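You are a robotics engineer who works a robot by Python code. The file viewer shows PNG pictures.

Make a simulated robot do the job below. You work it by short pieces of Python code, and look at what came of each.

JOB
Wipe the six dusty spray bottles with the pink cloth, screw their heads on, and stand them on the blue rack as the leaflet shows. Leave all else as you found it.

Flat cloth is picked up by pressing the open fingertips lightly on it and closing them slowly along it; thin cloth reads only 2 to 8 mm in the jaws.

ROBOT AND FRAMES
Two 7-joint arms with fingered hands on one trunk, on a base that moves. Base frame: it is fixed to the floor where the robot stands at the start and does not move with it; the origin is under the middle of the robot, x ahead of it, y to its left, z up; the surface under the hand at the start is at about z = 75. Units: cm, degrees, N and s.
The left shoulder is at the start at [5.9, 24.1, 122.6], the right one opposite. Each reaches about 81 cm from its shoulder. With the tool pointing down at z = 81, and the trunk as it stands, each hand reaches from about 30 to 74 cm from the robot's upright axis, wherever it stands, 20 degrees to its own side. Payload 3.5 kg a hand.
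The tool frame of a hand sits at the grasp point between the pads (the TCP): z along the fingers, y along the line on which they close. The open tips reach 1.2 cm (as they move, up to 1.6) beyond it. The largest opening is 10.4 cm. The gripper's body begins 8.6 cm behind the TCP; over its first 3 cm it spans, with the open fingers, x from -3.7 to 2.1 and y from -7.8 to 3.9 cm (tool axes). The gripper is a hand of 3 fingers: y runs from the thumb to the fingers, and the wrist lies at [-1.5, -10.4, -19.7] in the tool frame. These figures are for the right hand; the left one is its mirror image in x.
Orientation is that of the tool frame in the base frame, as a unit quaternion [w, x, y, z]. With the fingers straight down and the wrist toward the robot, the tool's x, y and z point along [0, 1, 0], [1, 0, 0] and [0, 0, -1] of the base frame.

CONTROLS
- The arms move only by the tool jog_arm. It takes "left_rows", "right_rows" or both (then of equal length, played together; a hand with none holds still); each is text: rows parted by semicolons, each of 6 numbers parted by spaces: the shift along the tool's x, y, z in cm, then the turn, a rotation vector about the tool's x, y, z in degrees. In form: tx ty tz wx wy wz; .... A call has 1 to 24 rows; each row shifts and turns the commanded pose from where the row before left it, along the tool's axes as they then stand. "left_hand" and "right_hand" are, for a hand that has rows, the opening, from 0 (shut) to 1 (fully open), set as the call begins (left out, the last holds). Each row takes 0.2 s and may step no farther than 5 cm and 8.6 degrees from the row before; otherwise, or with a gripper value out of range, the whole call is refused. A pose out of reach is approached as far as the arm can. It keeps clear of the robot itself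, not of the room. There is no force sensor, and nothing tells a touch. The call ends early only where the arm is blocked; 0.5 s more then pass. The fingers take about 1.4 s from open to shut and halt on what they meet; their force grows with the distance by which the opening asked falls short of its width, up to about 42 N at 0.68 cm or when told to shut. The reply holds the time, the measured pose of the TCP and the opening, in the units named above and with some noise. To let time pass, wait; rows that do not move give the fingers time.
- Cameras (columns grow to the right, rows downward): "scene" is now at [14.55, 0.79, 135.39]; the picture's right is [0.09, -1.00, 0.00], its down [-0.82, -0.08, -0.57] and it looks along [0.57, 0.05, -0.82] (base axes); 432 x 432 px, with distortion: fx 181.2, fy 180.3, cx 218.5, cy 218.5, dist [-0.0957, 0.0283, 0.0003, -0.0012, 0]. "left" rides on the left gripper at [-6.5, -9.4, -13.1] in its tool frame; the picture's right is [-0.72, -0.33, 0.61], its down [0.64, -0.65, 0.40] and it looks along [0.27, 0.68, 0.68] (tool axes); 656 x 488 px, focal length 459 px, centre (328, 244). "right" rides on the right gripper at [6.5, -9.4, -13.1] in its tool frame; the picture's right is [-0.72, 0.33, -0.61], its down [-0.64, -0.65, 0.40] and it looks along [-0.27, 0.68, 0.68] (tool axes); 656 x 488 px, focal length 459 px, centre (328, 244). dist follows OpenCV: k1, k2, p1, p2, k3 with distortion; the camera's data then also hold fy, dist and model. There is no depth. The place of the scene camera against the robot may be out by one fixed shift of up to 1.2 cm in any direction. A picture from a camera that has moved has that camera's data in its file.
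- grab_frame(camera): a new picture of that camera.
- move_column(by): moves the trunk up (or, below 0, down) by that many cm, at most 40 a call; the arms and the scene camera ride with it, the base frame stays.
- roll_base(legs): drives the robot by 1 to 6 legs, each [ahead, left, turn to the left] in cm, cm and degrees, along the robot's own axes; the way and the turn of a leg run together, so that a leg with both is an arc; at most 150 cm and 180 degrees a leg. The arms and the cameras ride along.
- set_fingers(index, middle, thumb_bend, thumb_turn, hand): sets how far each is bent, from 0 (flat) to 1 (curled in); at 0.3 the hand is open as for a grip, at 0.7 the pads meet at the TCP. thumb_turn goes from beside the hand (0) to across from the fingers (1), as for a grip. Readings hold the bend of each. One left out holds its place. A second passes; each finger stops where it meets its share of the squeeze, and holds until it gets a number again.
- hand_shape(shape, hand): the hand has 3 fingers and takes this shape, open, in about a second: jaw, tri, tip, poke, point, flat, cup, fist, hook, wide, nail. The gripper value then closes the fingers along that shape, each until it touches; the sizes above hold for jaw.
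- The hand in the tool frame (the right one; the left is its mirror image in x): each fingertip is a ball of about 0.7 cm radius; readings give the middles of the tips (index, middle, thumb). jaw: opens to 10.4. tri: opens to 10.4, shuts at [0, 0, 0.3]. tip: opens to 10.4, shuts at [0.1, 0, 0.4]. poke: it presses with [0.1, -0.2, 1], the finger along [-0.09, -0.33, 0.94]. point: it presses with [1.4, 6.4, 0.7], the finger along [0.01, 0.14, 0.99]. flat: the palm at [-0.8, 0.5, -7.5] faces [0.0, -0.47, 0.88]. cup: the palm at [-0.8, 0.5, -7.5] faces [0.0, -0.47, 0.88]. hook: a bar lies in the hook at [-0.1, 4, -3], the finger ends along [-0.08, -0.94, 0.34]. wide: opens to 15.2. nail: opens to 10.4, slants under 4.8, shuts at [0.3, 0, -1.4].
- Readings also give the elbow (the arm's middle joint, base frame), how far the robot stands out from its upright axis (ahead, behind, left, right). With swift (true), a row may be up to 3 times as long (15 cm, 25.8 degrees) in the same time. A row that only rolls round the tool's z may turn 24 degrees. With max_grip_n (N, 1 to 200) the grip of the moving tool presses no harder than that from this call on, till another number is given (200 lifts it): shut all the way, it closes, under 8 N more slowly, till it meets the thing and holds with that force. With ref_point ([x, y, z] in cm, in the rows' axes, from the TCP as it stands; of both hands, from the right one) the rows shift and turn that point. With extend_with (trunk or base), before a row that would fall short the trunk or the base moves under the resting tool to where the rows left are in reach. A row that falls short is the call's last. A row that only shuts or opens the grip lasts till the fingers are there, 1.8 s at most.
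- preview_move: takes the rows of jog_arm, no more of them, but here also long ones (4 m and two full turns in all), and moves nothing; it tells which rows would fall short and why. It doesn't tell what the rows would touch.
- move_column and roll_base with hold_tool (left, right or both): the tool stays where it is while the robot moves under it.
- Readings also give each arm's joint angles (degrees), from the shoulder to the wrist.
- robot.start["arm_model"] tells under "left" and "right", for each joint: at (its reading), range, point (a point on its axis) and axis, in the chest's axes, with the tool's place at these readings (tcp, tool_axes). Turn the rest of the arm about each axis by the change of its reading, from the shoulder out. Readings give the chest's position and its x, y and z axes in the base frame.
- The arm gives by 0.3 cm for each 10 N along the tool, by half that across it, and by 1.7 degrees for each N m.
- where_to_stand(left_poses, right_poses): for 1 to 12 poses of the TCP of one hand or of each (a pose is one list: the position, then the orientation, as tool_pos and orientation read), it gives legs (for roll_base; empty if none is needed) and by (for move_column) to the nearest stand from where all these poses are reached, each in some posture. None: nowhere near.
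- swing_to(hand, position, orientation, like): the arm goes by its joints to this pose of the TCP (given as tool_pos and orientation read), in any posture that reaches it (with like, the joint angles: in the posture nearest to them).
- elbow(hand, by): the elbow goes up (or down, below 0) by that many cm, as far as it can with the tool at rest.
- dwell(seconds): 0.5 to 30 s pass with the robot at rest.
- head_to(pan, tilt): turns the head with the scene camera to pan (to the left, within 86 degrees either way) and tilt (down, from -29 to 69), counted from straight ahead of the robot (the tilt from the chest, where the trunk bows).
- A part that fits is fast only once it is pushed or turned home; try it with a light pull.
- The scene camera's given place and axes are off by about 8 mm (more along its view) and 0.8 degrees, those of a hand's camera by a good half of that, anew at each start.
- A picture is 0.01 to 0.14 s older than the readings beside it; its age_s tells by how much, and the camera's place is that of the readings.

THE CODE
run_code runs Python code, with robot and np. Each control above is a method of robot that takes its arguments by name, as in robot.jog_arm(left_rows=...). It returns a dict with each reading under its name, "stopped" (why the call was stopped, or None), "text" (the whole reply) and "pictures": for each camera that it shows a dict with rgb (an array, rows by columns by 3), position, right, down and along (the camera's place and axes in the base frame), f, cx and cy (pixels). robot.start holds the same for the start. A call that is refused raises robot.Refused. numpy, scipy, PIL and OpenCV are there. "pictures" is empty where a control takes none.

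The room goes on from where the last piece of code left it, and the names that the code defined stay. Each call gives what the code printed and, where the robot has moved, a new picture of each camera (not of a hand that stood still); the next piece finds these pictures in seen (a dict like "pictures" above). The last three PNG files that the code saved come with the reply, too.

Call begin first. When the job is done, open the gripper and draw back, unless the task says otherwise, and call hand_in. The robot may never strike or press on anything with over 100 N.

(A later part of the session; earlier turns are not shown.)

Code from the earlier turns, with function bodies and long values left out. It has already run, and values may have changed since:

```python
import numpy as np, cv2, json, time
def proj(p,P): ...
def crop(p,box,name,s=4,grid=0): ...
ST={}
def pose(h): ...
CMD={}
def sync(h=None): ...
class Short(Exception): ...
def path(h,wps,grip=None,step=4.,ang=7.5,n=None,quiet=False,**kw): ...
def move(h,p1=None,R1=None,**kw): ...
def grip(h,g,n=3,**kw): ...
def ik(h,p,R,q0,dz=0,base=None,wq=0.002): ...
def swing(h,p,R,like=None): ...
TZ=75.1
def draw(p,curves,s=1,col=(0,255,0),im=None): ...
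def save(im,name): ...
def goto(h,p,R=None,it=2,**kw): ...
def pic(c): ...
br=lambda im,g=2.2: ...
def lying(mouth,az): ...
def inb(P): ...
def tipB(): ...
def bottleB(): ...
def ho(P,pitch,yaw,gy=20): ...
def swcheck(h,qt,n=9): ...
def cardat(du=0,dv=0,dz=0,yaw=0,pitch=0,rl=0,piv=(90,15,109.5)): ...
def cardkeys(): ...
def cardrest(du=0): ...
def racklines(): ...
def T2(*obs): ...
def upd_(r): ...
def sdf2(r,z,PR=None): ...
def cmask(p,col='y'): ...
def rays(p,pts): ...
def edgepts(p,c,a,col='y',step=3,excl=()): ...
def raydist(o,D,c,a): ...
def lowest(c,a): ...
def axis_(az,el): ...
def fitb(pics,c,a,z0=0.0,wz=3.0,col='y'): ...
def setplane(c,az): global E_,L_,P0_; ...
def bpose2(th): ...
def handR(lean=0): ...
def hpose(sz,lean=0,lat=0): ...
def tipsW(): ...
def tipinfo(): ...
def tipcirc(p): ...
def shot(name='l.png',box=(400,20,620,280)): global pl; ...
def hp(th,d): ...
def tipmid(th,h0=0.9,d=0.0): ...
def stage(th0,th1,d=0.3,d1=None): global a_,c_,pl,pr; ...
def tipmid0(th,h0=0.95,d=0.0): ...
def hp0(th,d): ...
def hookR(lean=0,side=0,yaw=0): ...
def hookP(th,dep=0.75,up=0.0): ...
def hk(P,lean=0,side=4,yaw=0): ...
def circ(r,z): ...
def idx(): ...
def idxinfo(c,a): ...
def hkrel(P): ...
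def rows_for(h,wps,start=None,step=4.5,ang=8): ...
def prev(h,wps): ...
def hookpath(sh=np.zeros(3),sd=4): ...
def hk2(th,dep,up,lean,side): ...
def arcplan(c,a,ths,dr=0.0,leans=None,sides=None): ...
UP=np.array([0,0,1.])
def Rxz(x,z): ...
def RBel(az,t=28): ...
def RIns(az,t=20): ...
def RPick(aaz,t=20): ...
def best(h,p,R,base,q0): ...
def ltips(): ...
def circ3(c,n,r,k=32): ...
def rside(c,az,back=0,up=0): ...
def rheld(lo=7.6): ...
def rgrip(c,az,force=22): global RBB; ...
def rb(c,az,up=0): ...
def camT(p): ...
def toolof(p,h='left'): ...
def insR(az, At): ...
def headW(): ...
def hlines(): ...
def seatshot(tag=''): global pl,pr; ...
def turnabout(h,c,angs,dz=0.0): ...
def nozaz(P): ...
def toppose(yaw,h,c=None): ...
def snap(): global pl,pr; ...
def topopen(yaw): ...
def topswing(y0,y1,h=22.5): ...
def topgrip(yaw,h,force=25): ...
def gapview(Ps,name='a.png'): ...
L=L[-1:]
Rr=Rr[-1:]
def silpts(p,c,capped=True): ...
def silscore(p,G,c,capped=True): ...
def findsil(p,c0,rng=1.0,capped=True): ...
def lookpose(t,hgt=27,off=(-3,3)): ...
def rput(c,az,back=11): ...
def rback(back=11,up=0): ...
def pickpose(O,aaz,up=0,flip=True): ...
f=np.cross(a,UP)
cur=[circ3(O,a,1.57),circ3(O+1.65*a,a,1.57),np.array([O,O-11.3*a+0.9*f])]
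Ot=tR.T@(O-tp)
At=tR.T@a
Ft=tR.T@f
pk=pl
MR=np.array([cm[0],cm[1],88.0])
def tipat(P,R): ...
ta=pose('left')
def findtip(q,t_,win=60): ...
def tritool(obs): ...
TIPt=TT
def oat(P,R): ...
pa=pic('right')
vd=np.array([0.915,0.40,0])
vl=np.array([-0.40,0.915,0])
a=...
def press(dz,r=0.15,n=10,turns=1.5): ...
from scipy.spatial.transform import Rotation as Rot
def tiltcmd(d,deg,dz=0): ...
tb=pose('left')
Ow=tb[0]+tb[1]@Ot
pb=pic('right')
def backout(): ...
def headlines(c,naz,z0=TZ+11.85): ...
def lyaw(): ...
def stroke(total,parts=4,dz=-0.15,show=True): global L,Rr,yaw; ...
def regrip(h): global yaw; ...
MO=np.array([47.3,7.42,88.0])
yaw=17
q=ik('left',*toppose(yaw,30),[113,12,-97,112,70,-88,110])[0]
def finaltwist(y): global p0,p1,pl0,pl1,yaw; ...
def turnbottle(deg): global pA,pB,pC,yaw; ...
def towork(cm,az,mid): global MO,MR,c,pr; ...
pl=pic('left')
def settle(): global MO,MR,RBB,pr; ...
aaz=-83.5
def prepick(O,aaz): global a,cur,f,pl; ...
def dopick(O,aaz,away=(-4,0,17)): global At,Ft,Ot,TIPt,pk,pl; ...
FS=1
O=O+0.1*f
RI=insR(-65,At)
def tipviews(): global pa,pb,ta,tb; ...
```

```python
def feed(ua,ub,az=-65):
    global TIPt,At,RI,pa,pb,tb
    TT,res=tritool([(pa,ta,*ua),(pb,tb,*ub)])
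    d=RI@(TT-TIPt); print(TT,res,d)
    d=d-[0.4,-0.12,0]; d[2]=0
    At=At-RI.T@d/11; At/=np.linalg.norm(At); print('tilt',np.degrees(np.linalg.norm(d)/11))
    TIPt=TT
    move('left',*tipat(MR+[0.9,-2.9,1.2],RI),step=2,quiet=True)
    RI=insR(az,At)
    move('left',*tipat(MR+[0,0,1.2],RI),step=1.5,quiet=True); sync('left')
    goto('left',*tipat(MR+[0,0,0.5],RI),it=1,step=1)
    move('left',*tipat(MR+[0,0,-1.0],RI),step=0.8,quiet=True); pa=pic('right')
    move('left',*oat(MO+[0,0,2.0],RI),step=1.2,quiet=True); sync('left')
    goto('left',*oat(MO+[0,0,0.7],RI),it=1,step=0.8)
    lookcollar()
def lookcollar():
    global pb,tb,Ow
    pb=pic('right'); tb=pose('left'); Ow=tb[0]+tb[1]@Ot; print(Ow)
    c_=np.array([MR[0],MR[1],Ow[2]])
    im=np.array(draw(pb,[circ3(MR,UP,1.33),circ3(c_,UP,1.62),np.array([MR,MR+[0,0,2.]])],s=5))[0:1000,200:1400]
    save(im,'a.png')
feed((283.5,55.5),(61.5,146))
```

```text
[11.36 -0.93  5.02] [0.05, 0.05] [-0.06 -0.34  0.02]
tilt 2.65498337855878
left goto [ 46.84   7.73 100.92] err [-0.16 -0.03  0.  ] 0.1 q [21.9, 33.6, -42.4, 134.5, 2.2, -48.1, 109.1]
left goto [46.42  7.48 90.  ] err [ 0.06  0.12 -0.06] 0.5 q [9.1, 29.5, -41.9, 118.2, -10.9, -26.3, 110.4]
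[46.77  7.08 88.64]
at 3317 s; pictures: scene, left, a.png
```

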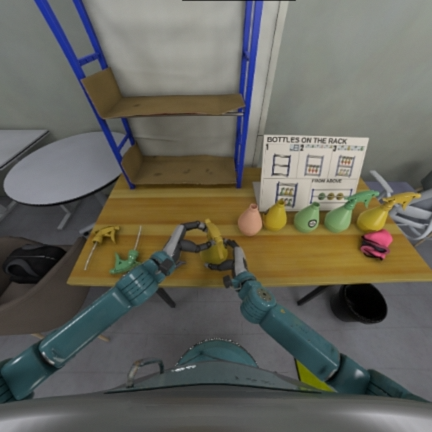

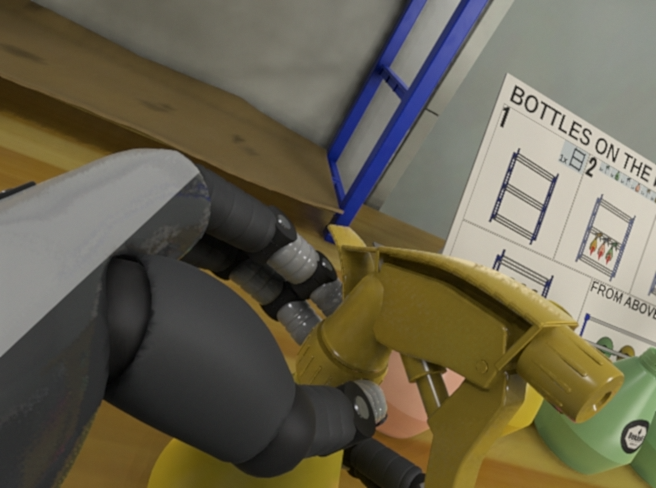

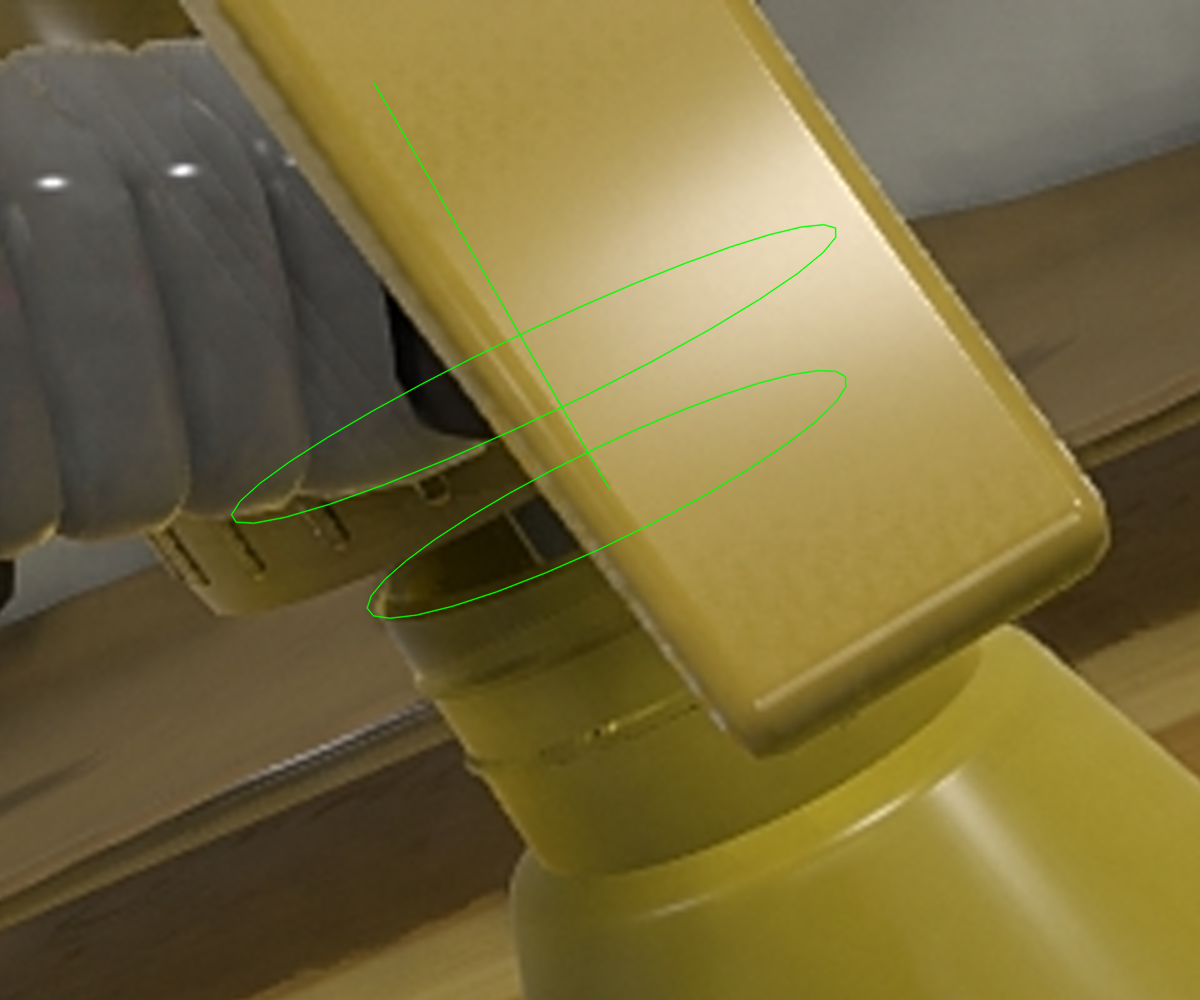

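```python
def shift(lat=0,dep=0,dz=0):
    p,R=CMD['left']; move('left',p+lat*vl+dep*vd+[0,0,dz],R,step=0.4,quiet=True)
def leftcheck():
    global pl,tb,Ow
    tb=pose('left'); pl=pic('left'); Ow=tb[0]+tb[1]@Ot; print(Ow)
    a=np.array(draw(pl,[circ3(np.array([Ow[0],Ow[1],TZ+3.65]),UP,4.45),circ3(np.array([Ow[0],Ow[1],TZ+7.5]),UP,3.2),circ3(Ow,tb[1]@At,1.62),circ3(Ow+1.65*tb[1]@At,tb[1]@At,1.57)],s=3))[900:,300:1400]
    save(br(a,1.6),'b.png')
shift(-0.29); lookcollar(); leftcheck()
```

```text
[46.98  6.82 88.57]
[46.98  6.82 88.57]
at 3318 s; pictures: scene, a.png, b.png
```

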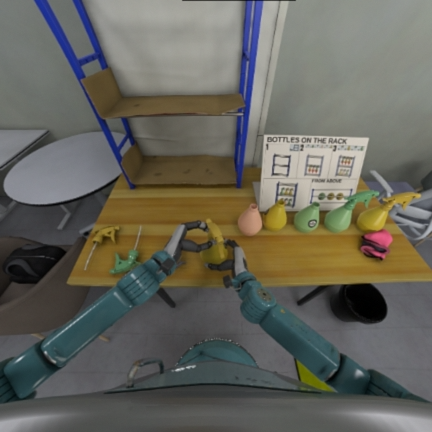

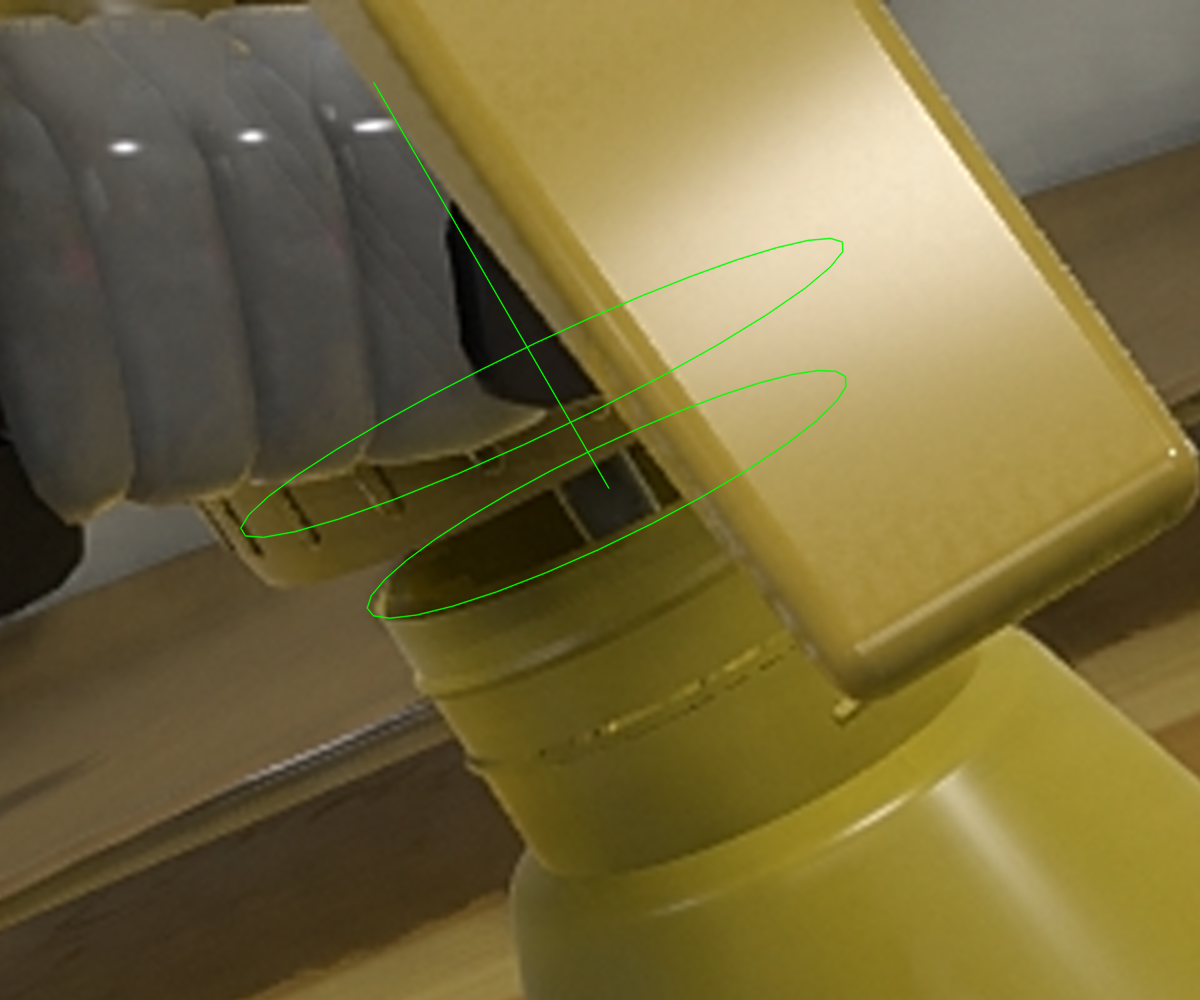

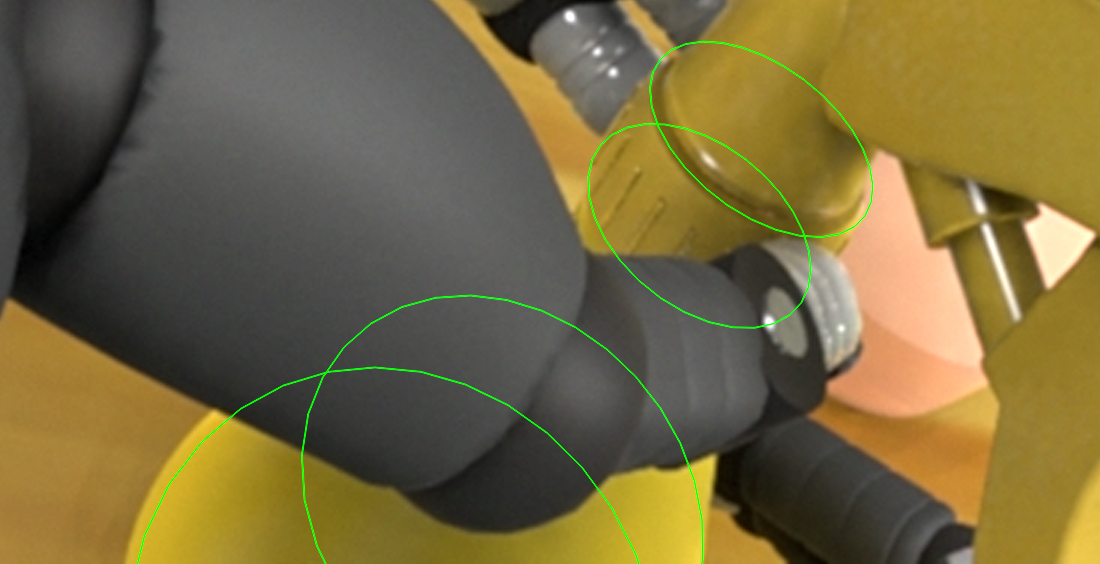

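```python
def status():
    global tb,Ow,pb
    tb=pose('left'); Ow=tb[0]+tb[1]@Ot; print('O',Ow,'lag',tb[0]-CMD['left'][0],ST['left_finger_gap'])
sync('left'); shift(dz=-0.25)
press(0.8,0.2,n=12,turns=2); status()
pb=pic('right'); crop(pb,(40,0,320,240),'a.png',3,10)
```

```text
O [46.82  6.75 87.84] lag [-0.17 -0.06  0.29] 2.65
at 3322 s; pictures: scene, left, a.png
```

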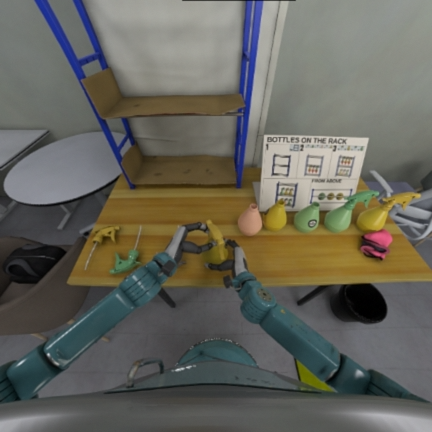

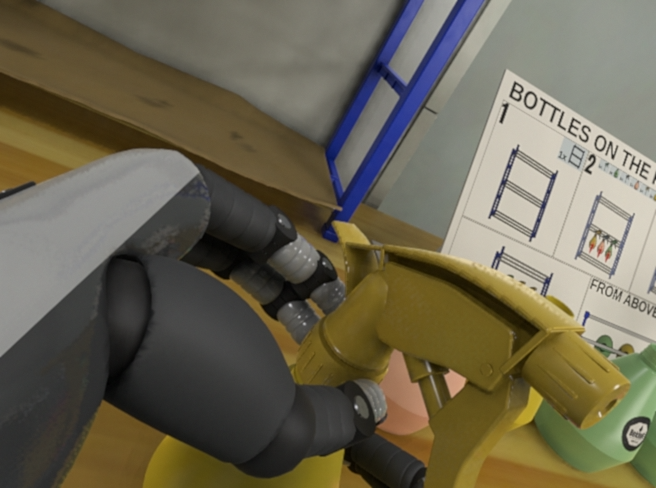

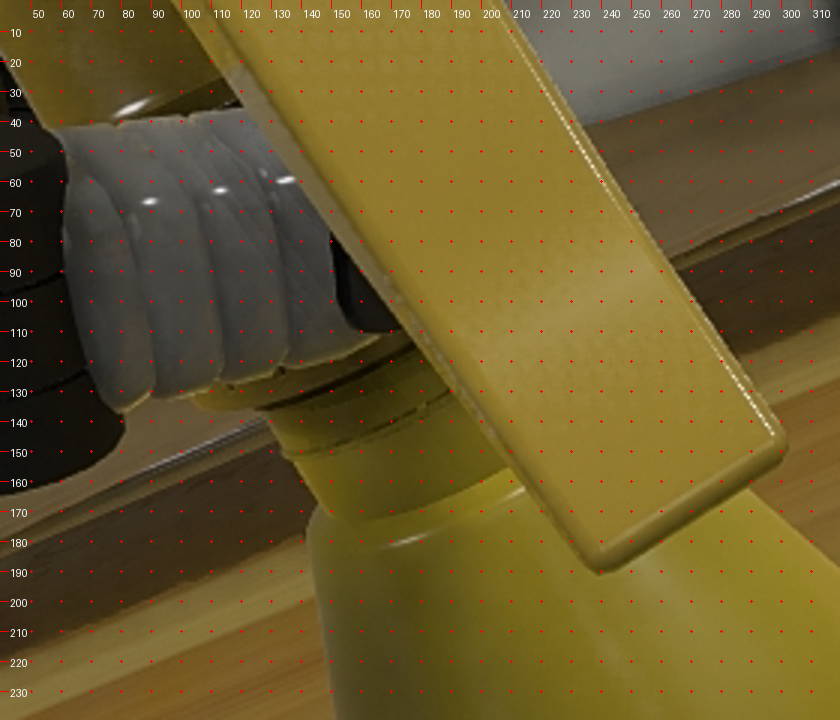

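```python
shift(-0.1); press(0.1,0.3,n=16,turns=2); status()
pb=pic('right'); crop(pb,(40,0,320,240),'a.png',3,10)
```

```text
O [46.79  6.72 87.78] lag [-0.24 -0.01  0.34] 2.69
at 3325 s; pictures: scene, a.png
```

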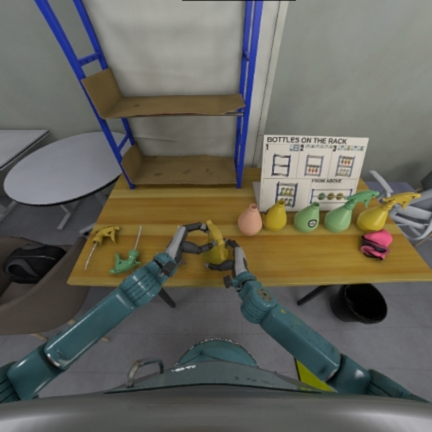

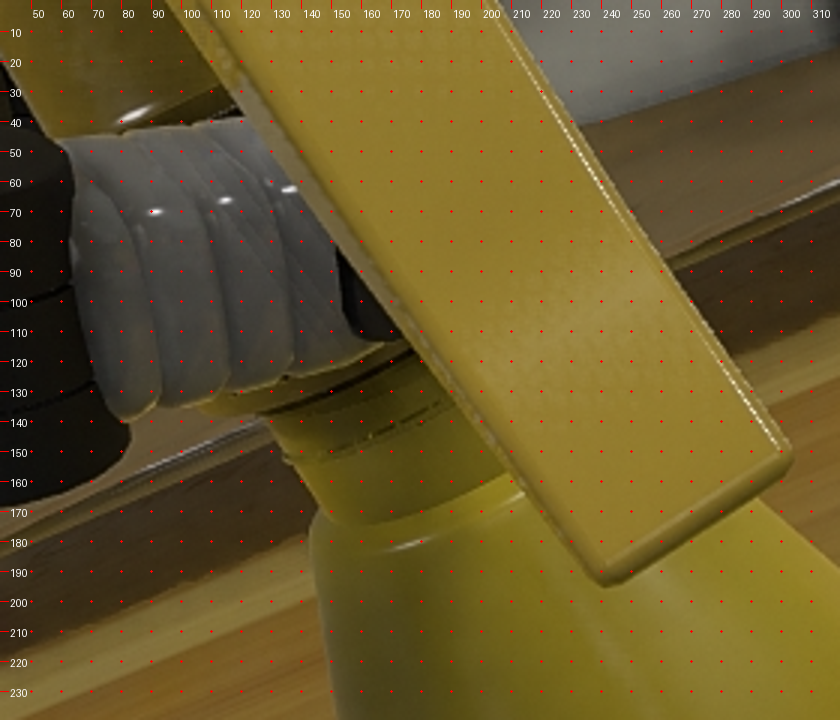

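```python
def wobble(deg=3.5,n=12,dz=0.0,r=0.0):
    p,R=CMD['left']; o=p+R@Ot; w=[]
    for i in range(n+1):
        th=2*np.pi*i/n; d=np.array([np.cos(th),np.sin(th),0])
        Q=Rot.from_rotvec(np.cross(UP,d)*np.radians(deg)).as_matrix()
        w.append((o+Q@(p-o)+[0,0,-dz*i/n]+r*d,Q@R))
    for i in range(0,len(w),3):
        path('left',w[i:i+3],step=1,ang=2.5,quiet=True); tb=pose('left'); print(i,np.round(tb[0]+tb[1]@Ot,2))
    move('left',p-[0,0,dz],R,ang=2,quiet=True)
wobble(); status()
pb=pic('right'); crop(pb,(40,0,320,240),'a.png',3,10)
```

```text
0 [46.77  6.68 87.86]
3 [46.83  6.67 87.97]
6 [46.85  6.73 87.44]
9 [46.79  6.65 87.4 ]
12 [46.76  6.7  87.44]
O [46.78  6.63 87.44] lag [-0.24 -0.11 -0.  ] 2.68
at 3331 s; pictures: scene, left, a.png
```

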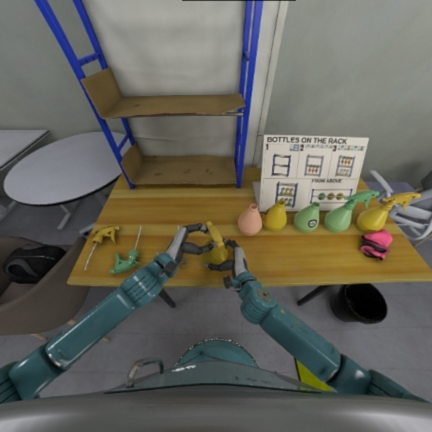

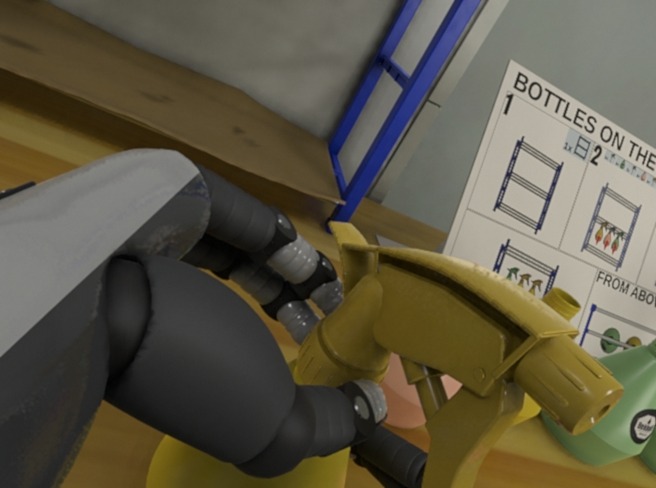

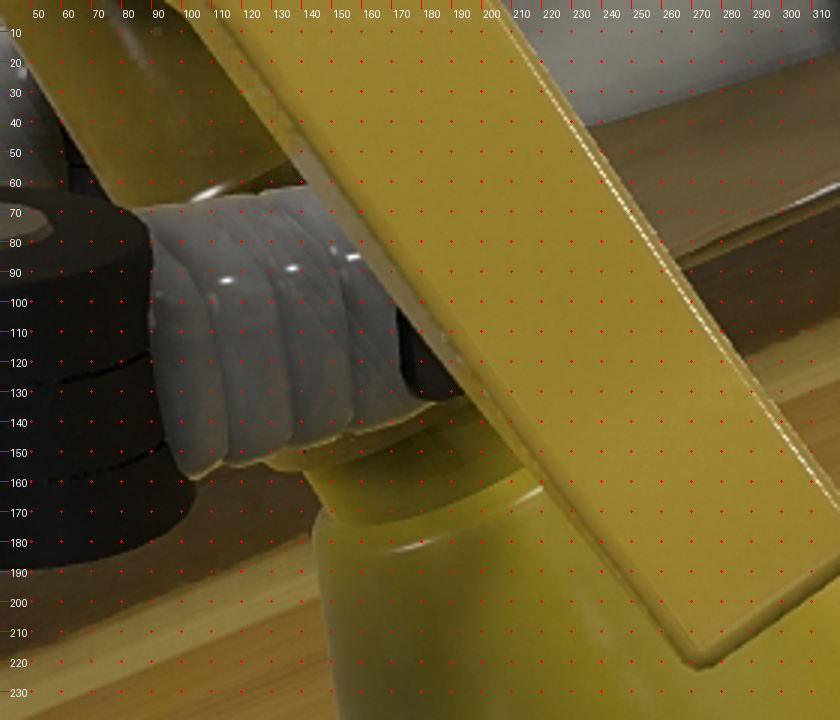

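```python
sync('left'); press(0.55,0.05,n=6,turns=1); status()
pb=pic('right'); crop(pb,(40,0,320,240),'b.png',3,10)
def sideturn(deg=70):
    global MO
    tb=pose('left'); Ow=tb[0]+tb[1]@Ot; MO=np.array([Ow[0],Ow[1],88.0])
    p,R=CMD['left']; move('left',np.array([tb[0][0],tb[0][1],max(p[2],tb[0][2]-0.15)]),R,quiet=True)
    path('left',turnabout('left',MO,np.linspace(0,-deg,11)[1:],dz=-0.08),ang=8.5,quiet=True); status()
    pb=pic('right'); crop(pb,(40,0,320,240),'a.png',3,10)
sideturn()
```

```text
O [46.87  6.61 87.12] lag [ 0.1  -0.01  0.24] 2.68
O [47.04  6.74 87.02] lag [0.17 0.12 0.13] 2.63
at 3336 s; pictures: scene, left, b.png, a.png
```

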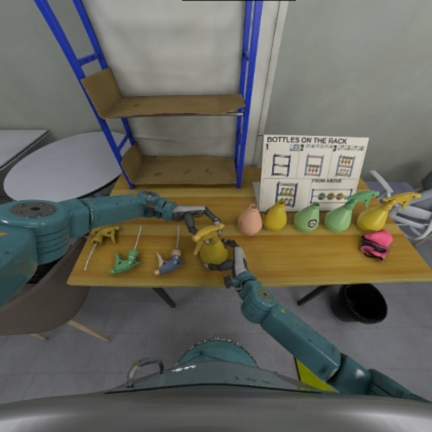

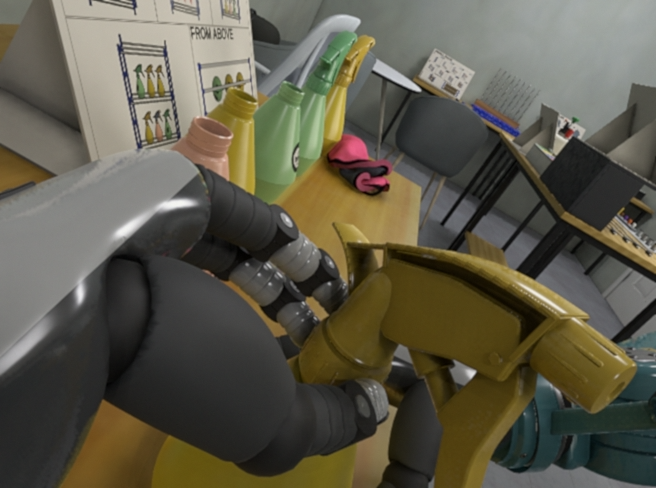

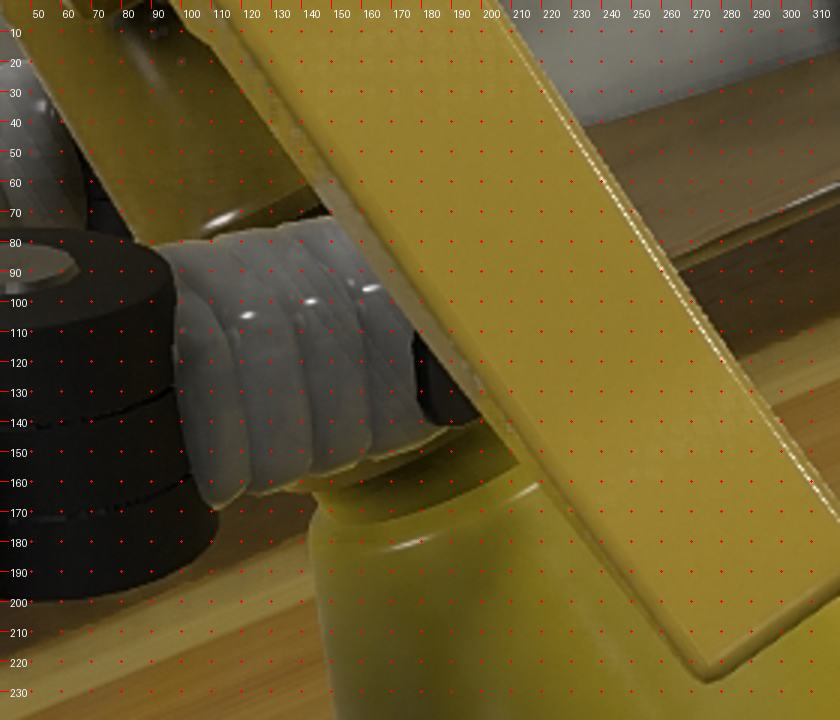

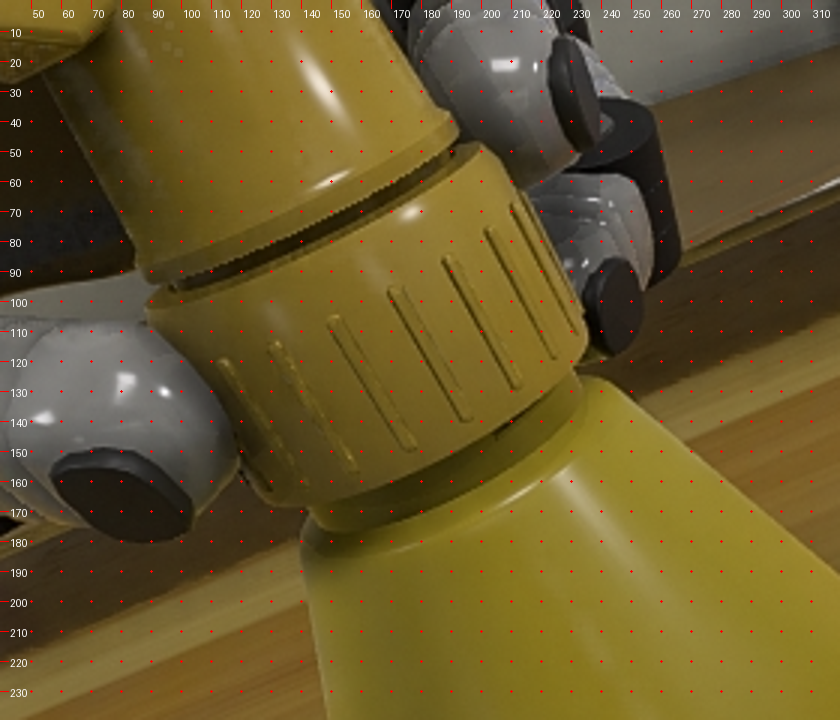

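```python
def overhead(y):
    global yaw,q
    yaw=y
    q=ik('left',*toppose(yaw,30),[113,8,-97,110,72,-92,110+0.6*(y-20)])[0]
    swcheck('left',q)
    swing('left',*toppose(yaw,30),like=list(q))
    move('left',*toppose(yaw,22.5),step=2.5,quiet=True)
def liftoff():
    grip('left',0.5,n=3); sync('left')
    move('left',*toppose(yaw,31),step=2.5,quiet=True)
backout()
MO=MR+[-0.45,0.08,0]
overhead(45)
pl=pic('left'); save(np.array(draw(pl,headlines(MO,135),s=1.5)),'b.png')
topgrip(yaw,13.1)
stroke(200)
```

```text
left gap 5.14 tips [[-0.58, 3.27, 0.35], [1.12, 3.28, 0.41], [-0.04, -3.38, 0.31]] bend [0.5, 0.5, 0.5, 1.0]
0.0 [ 50.  13. 107.] | 0.12 [ 53.   5. 117.] | 0.25 [ 56.  -2. 126.] | 0.38 [ 57.  -8. 131.] | 0.5 [ 59. -13. 131.] | 0.62 [ 58. -17. 126.] | 0.75 [ 55. -16. 117.] | 0.88 [ 51. -10. 109.] | 1.0 [ 45.   1. 105.] | 
left swung to [ 46.86   6.83 105.22] (array([0.07, 0.04, 0.12]), np.float64(0.028225297635018826)) [121.7, 2.8, -105.6, 102.7, 84.6, -97.2, 133.5]
left goto [46.89  6.71 88.08] err [ 0.1  -0.08 -0.12] 0.0 q [99.6, -1.3, -116.2, 97.9, 64.2, -92.2, 142.1]
left gap 2.17 tips [[-0.6, 1.97, 0.46], [1.1, 1.85, 0.37], [-0.12, -2.04, 0.33]] bend [0.6, 0.62, 0.6, 1.0]
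[46.8   6.54 88.18] -5.0 2.14 7.9 [98.9, 15.7, -116.6, 113.9, 40.1, -69.5, 103.6]
[46.6   6.53 88.16] -55.1 2.13 7.9 [111.2, 18.7, -132.6, 107.3, 53.5, -19.0, 54.1]
[46.8   6.73 88.04] -104.8 2.15 7.89 [75.8, 22.3, -82.2, 83.2, 101.7, -65.3, -60.0]
[46.74  6.78 87.95] -154.6 2.08 7.89 [80.3, 2.7, -84.8, 53.7, 108.3, -96.7, -110.8]
at 3364 s; pictures: scene, left, b.png, a.png
```

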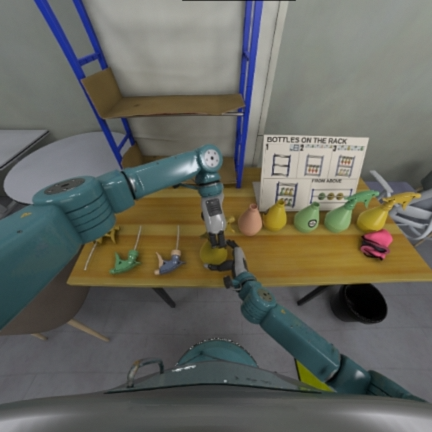

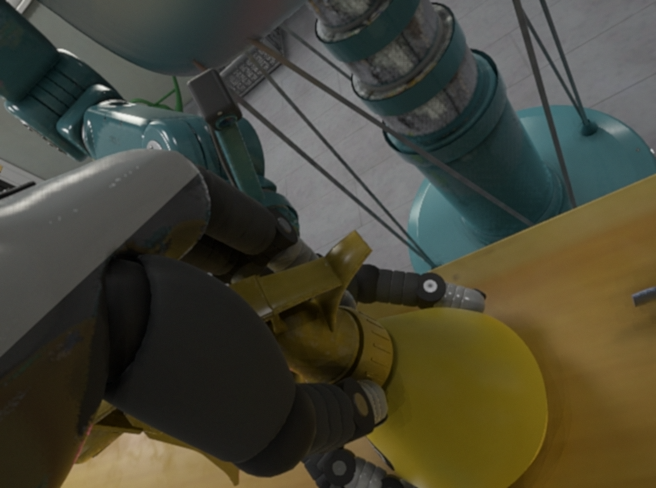

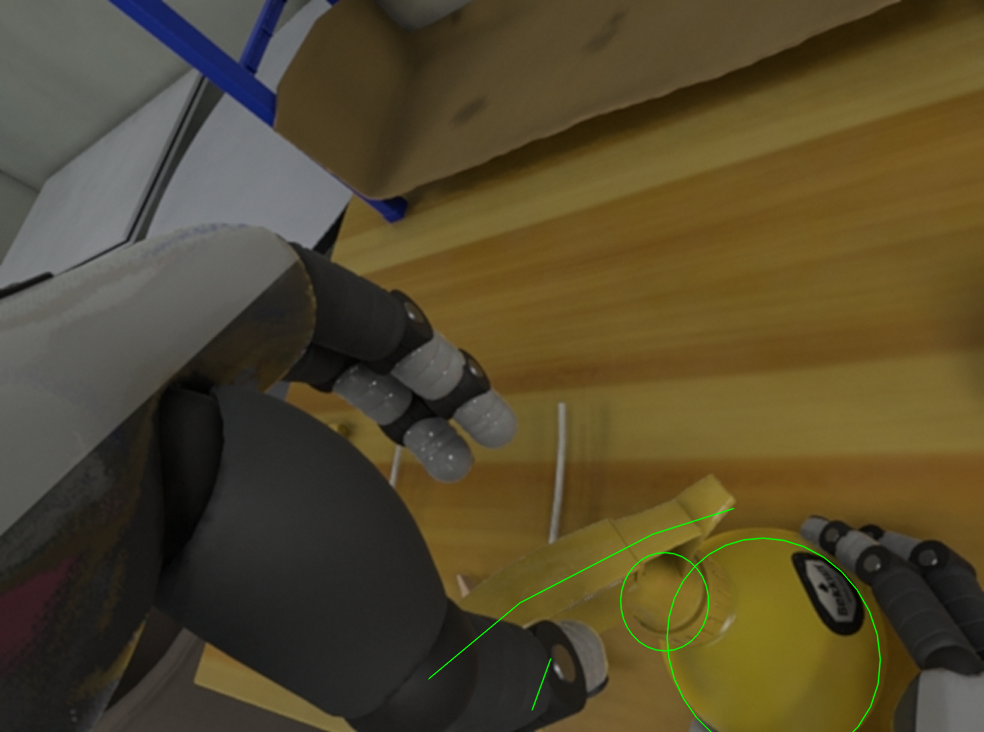

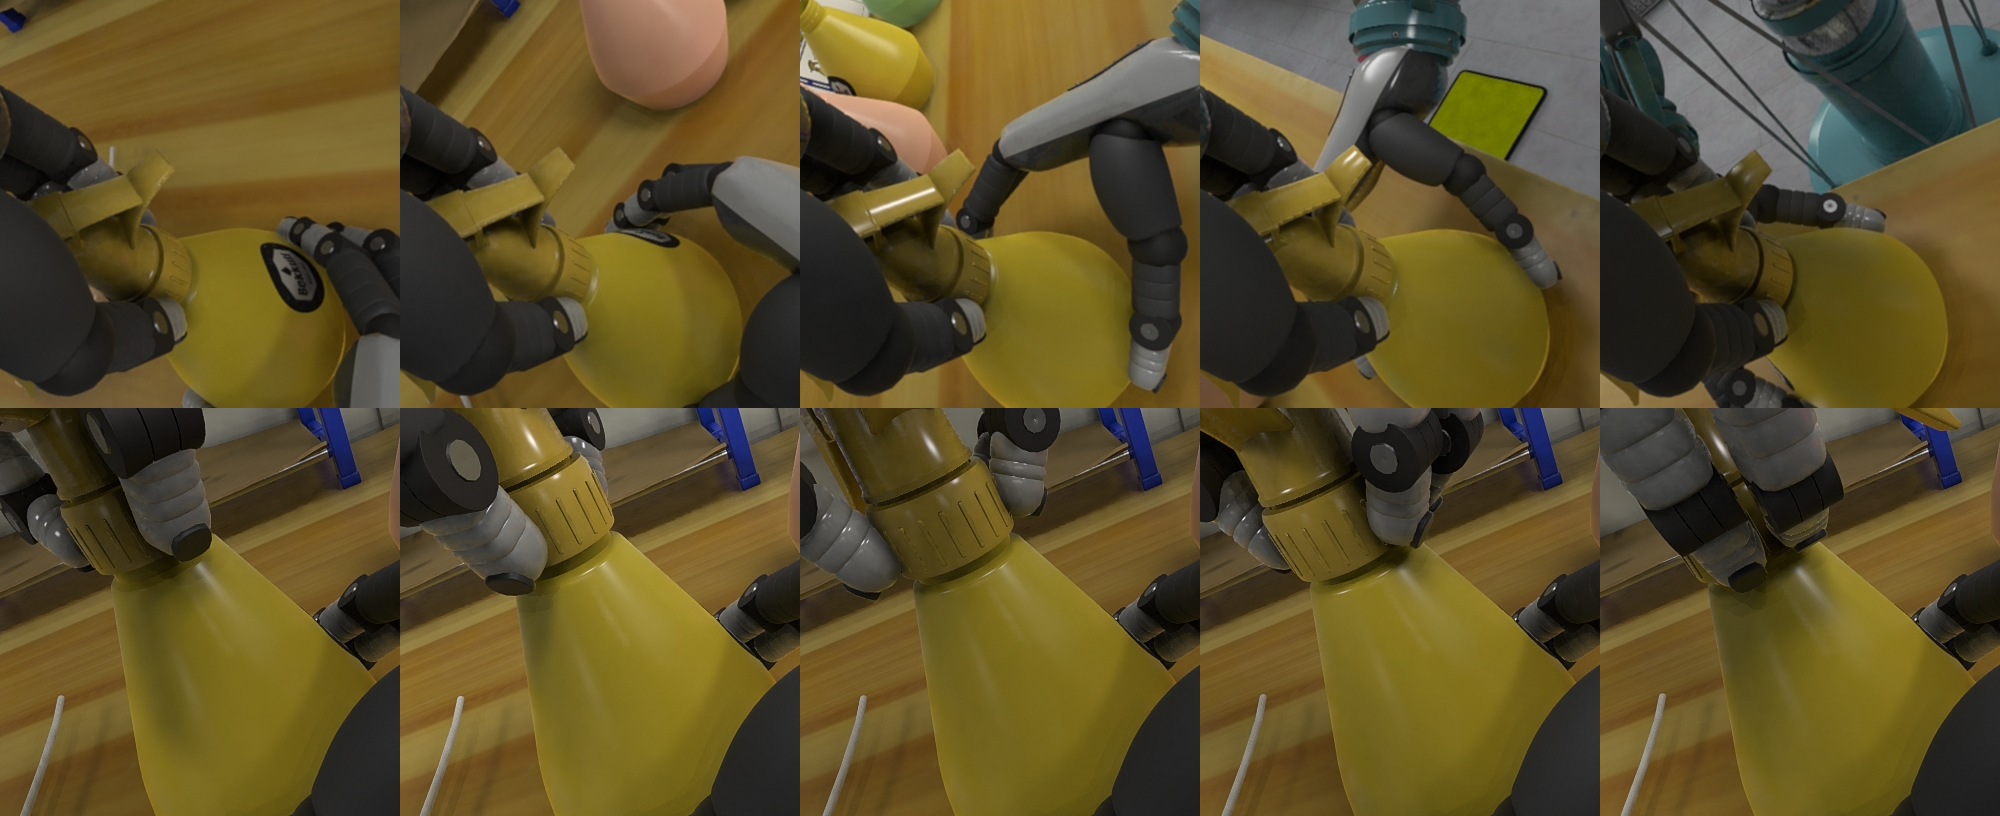

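```python
def stroke(parts,dz=-0.15,show=True):
    global L,Rr,yaw
    L=[];Rr=[]; snap(); total=sum(parts)
    for a in parts:
        n=int(np.ceil(abs(a)/8))
        path('left',turnabout('left',MO,np.linspace(0,-a,n+1)[1:],dz=dz*a/total),ang=8.5,quiet=True); snap()
        print(pose('left')[0],round(lyaw(),1),ST['left_finger_gap'],ST['right_finger_gap'],ST['left_joint angles'])
    yaw-=total
    if show: save(np.vstack([np.hstack(L),np.hstack(Rr)]),'a.png')
liftoff(); overhead(25); topgrip(yaw,13.05)
stroke([30,50,50,50],dz=-0.12)
```

```text
left gap 5.22 tips [[-0.64, 3.28, 0.4], [1.08, 3.32, 0.44], [0.01, -3.29, 0.25]] bend [0.5, 0.5, 0.5, 1.0]
0.0 [ 45.   1. 106.] | 0.12 [ 44.   3. 106.] | 0.25 [ 44.   4. 107.] | 0.38 [ 43.   5. 107.] | 0.5 [ 42.   5. 106.] | 0.62 [ 42.   4. 106.] | 0.75 [ 43.   3. 105.] | 0.88 [ 44.   2. 105.] | 1.0 [ 45.   1. 105.] | 
left swung to [ 46.76   6.75 105.21] (array([0.02, 0.  , 0.11]), np.float64(0.26461056543916966)) [118.0, 10.3, -100.7, 111.2, 74.0, -93.5, 117.8]
left goto [46.78  6.78 88.17] err [0.04 0.03 0.02] 0.3 q [100.4, 4.6, -117.6, 106.8, 53.3, -84.8, 129.7]
left gap 2.49 tips [[-0.6, 2.08, 0.39], [1.16, 1.83, 0.28], [0.01, -1.93, 0.34]] bend [0.59, 0.62, 0.6, 1.0]
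[46.79  6.78 88.2 ] -5.2 2.41 7.93 [99.6, 15.9, -117.2, 114.1, 40.4, -68.8, 103.8]
[46.57  6.78 88.14] -55.2 2.29 7.93 [112.3, 18.3, -133.7, 107.5, 53.0, -18.0, 55.3]
[46.6   6.79 88.12] -104.9 2.24 7.91 [76.6, 22.5, -83.0, 83.1, 103.1, -65.3, -60.3]
[46.62  6.82 88.13] -155.1 2.19 7.92 [80.4, 2.5, -84.8, 53.1, 108.6, -97.6, -111.1]
at 3389 s; pictures: scene, a.png
```

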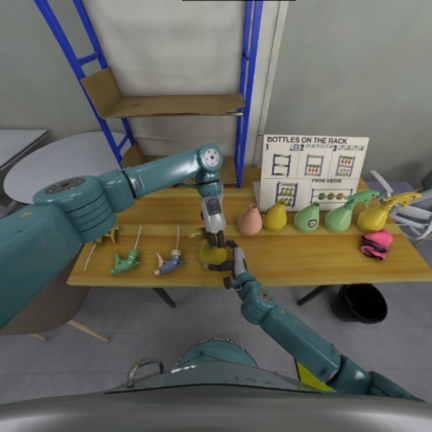

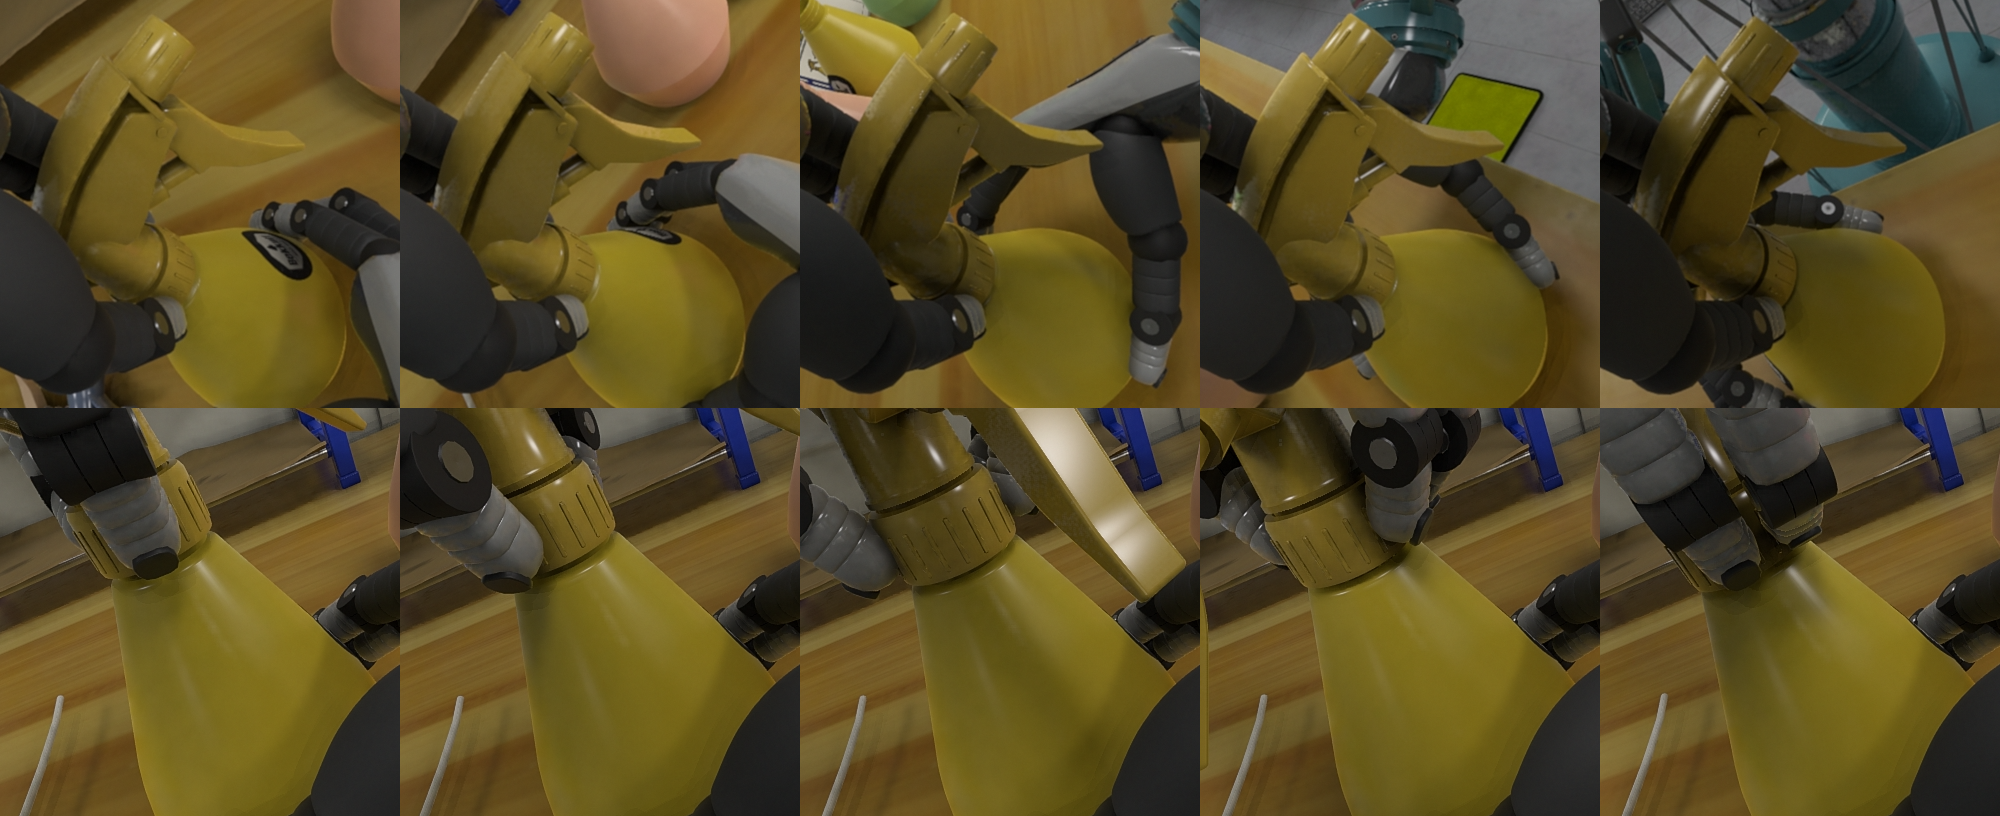

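```python
liftoff(); overhead(25); topgrip(yaw,12.95)
stroke([30,45,15,20],dz=-0.05)
```

```text
left gap 5.22 tips [[-0.6, 3.35, 0.36], [1.06, 3.27, 0.31], [0.09, -3.43, 0.35]] bend [0.5, 0.5, 0.5, 1.0]
0.0 [ 45.   1. 106.] | 0.12 [ 44.   3. 106.] | 0.25 [ 43.   4. 106.] | 0.38 [ 43.   5. 106.] | 0.5 [ 42.   4. 106.] | 0.62 [ 42.   4. 106.] | 0.75 [ 43.   3. 105.] | 0.88 [ 44.   2. 105.] | 1.0 [ 45.   1. 105.] | 
left swung to [ 46.82   6.67 105.1 ] (array([ 0.08, -0.08,  0.  ]), np.float64(0.350008790692328)) [118.7, 10.0, -101.0, 111.2, 74.5, -93.2, 117.9]
left goto [46.79  6.67 87.89] err [ 0.05 -0.08 -0.16] 0.3 q [100.0, 4.6, -117.4, 106.7, 53.0, -85.3, 129.5]
left gap 2.4 tips [[-0.65, 2.24, 0.42], [1.27, 1.63, 0.36], [0.03, -1.78, 0.25]] bend [0.59, 0.62, 0.61, 1.0]
[46.65  6.79 87.92] -5.1 2.4 7.89 [100.5, 15.0, -118.9, 114.0, 40.4, -67.7, 105.2]
[46.48  6.88 87.78] -50.0 2.24 7.89 [110.9, 19.3, -132.0, 109.8, 44.8, -23.8, 66.3]
[46.53  6.92 87.81] -64.6 2.23 7.87 [118.6, 11.2, -144.2, 104.3, 52.5, -2.7, 55.6]
[46.69  6.96 87.99] -84.0 2.24 8.01 [116.7, 10.1, -144.4, 95.3, 1.7, 16.5, 90.5]
at 3411 s; pictures: scene, left, a.png
```

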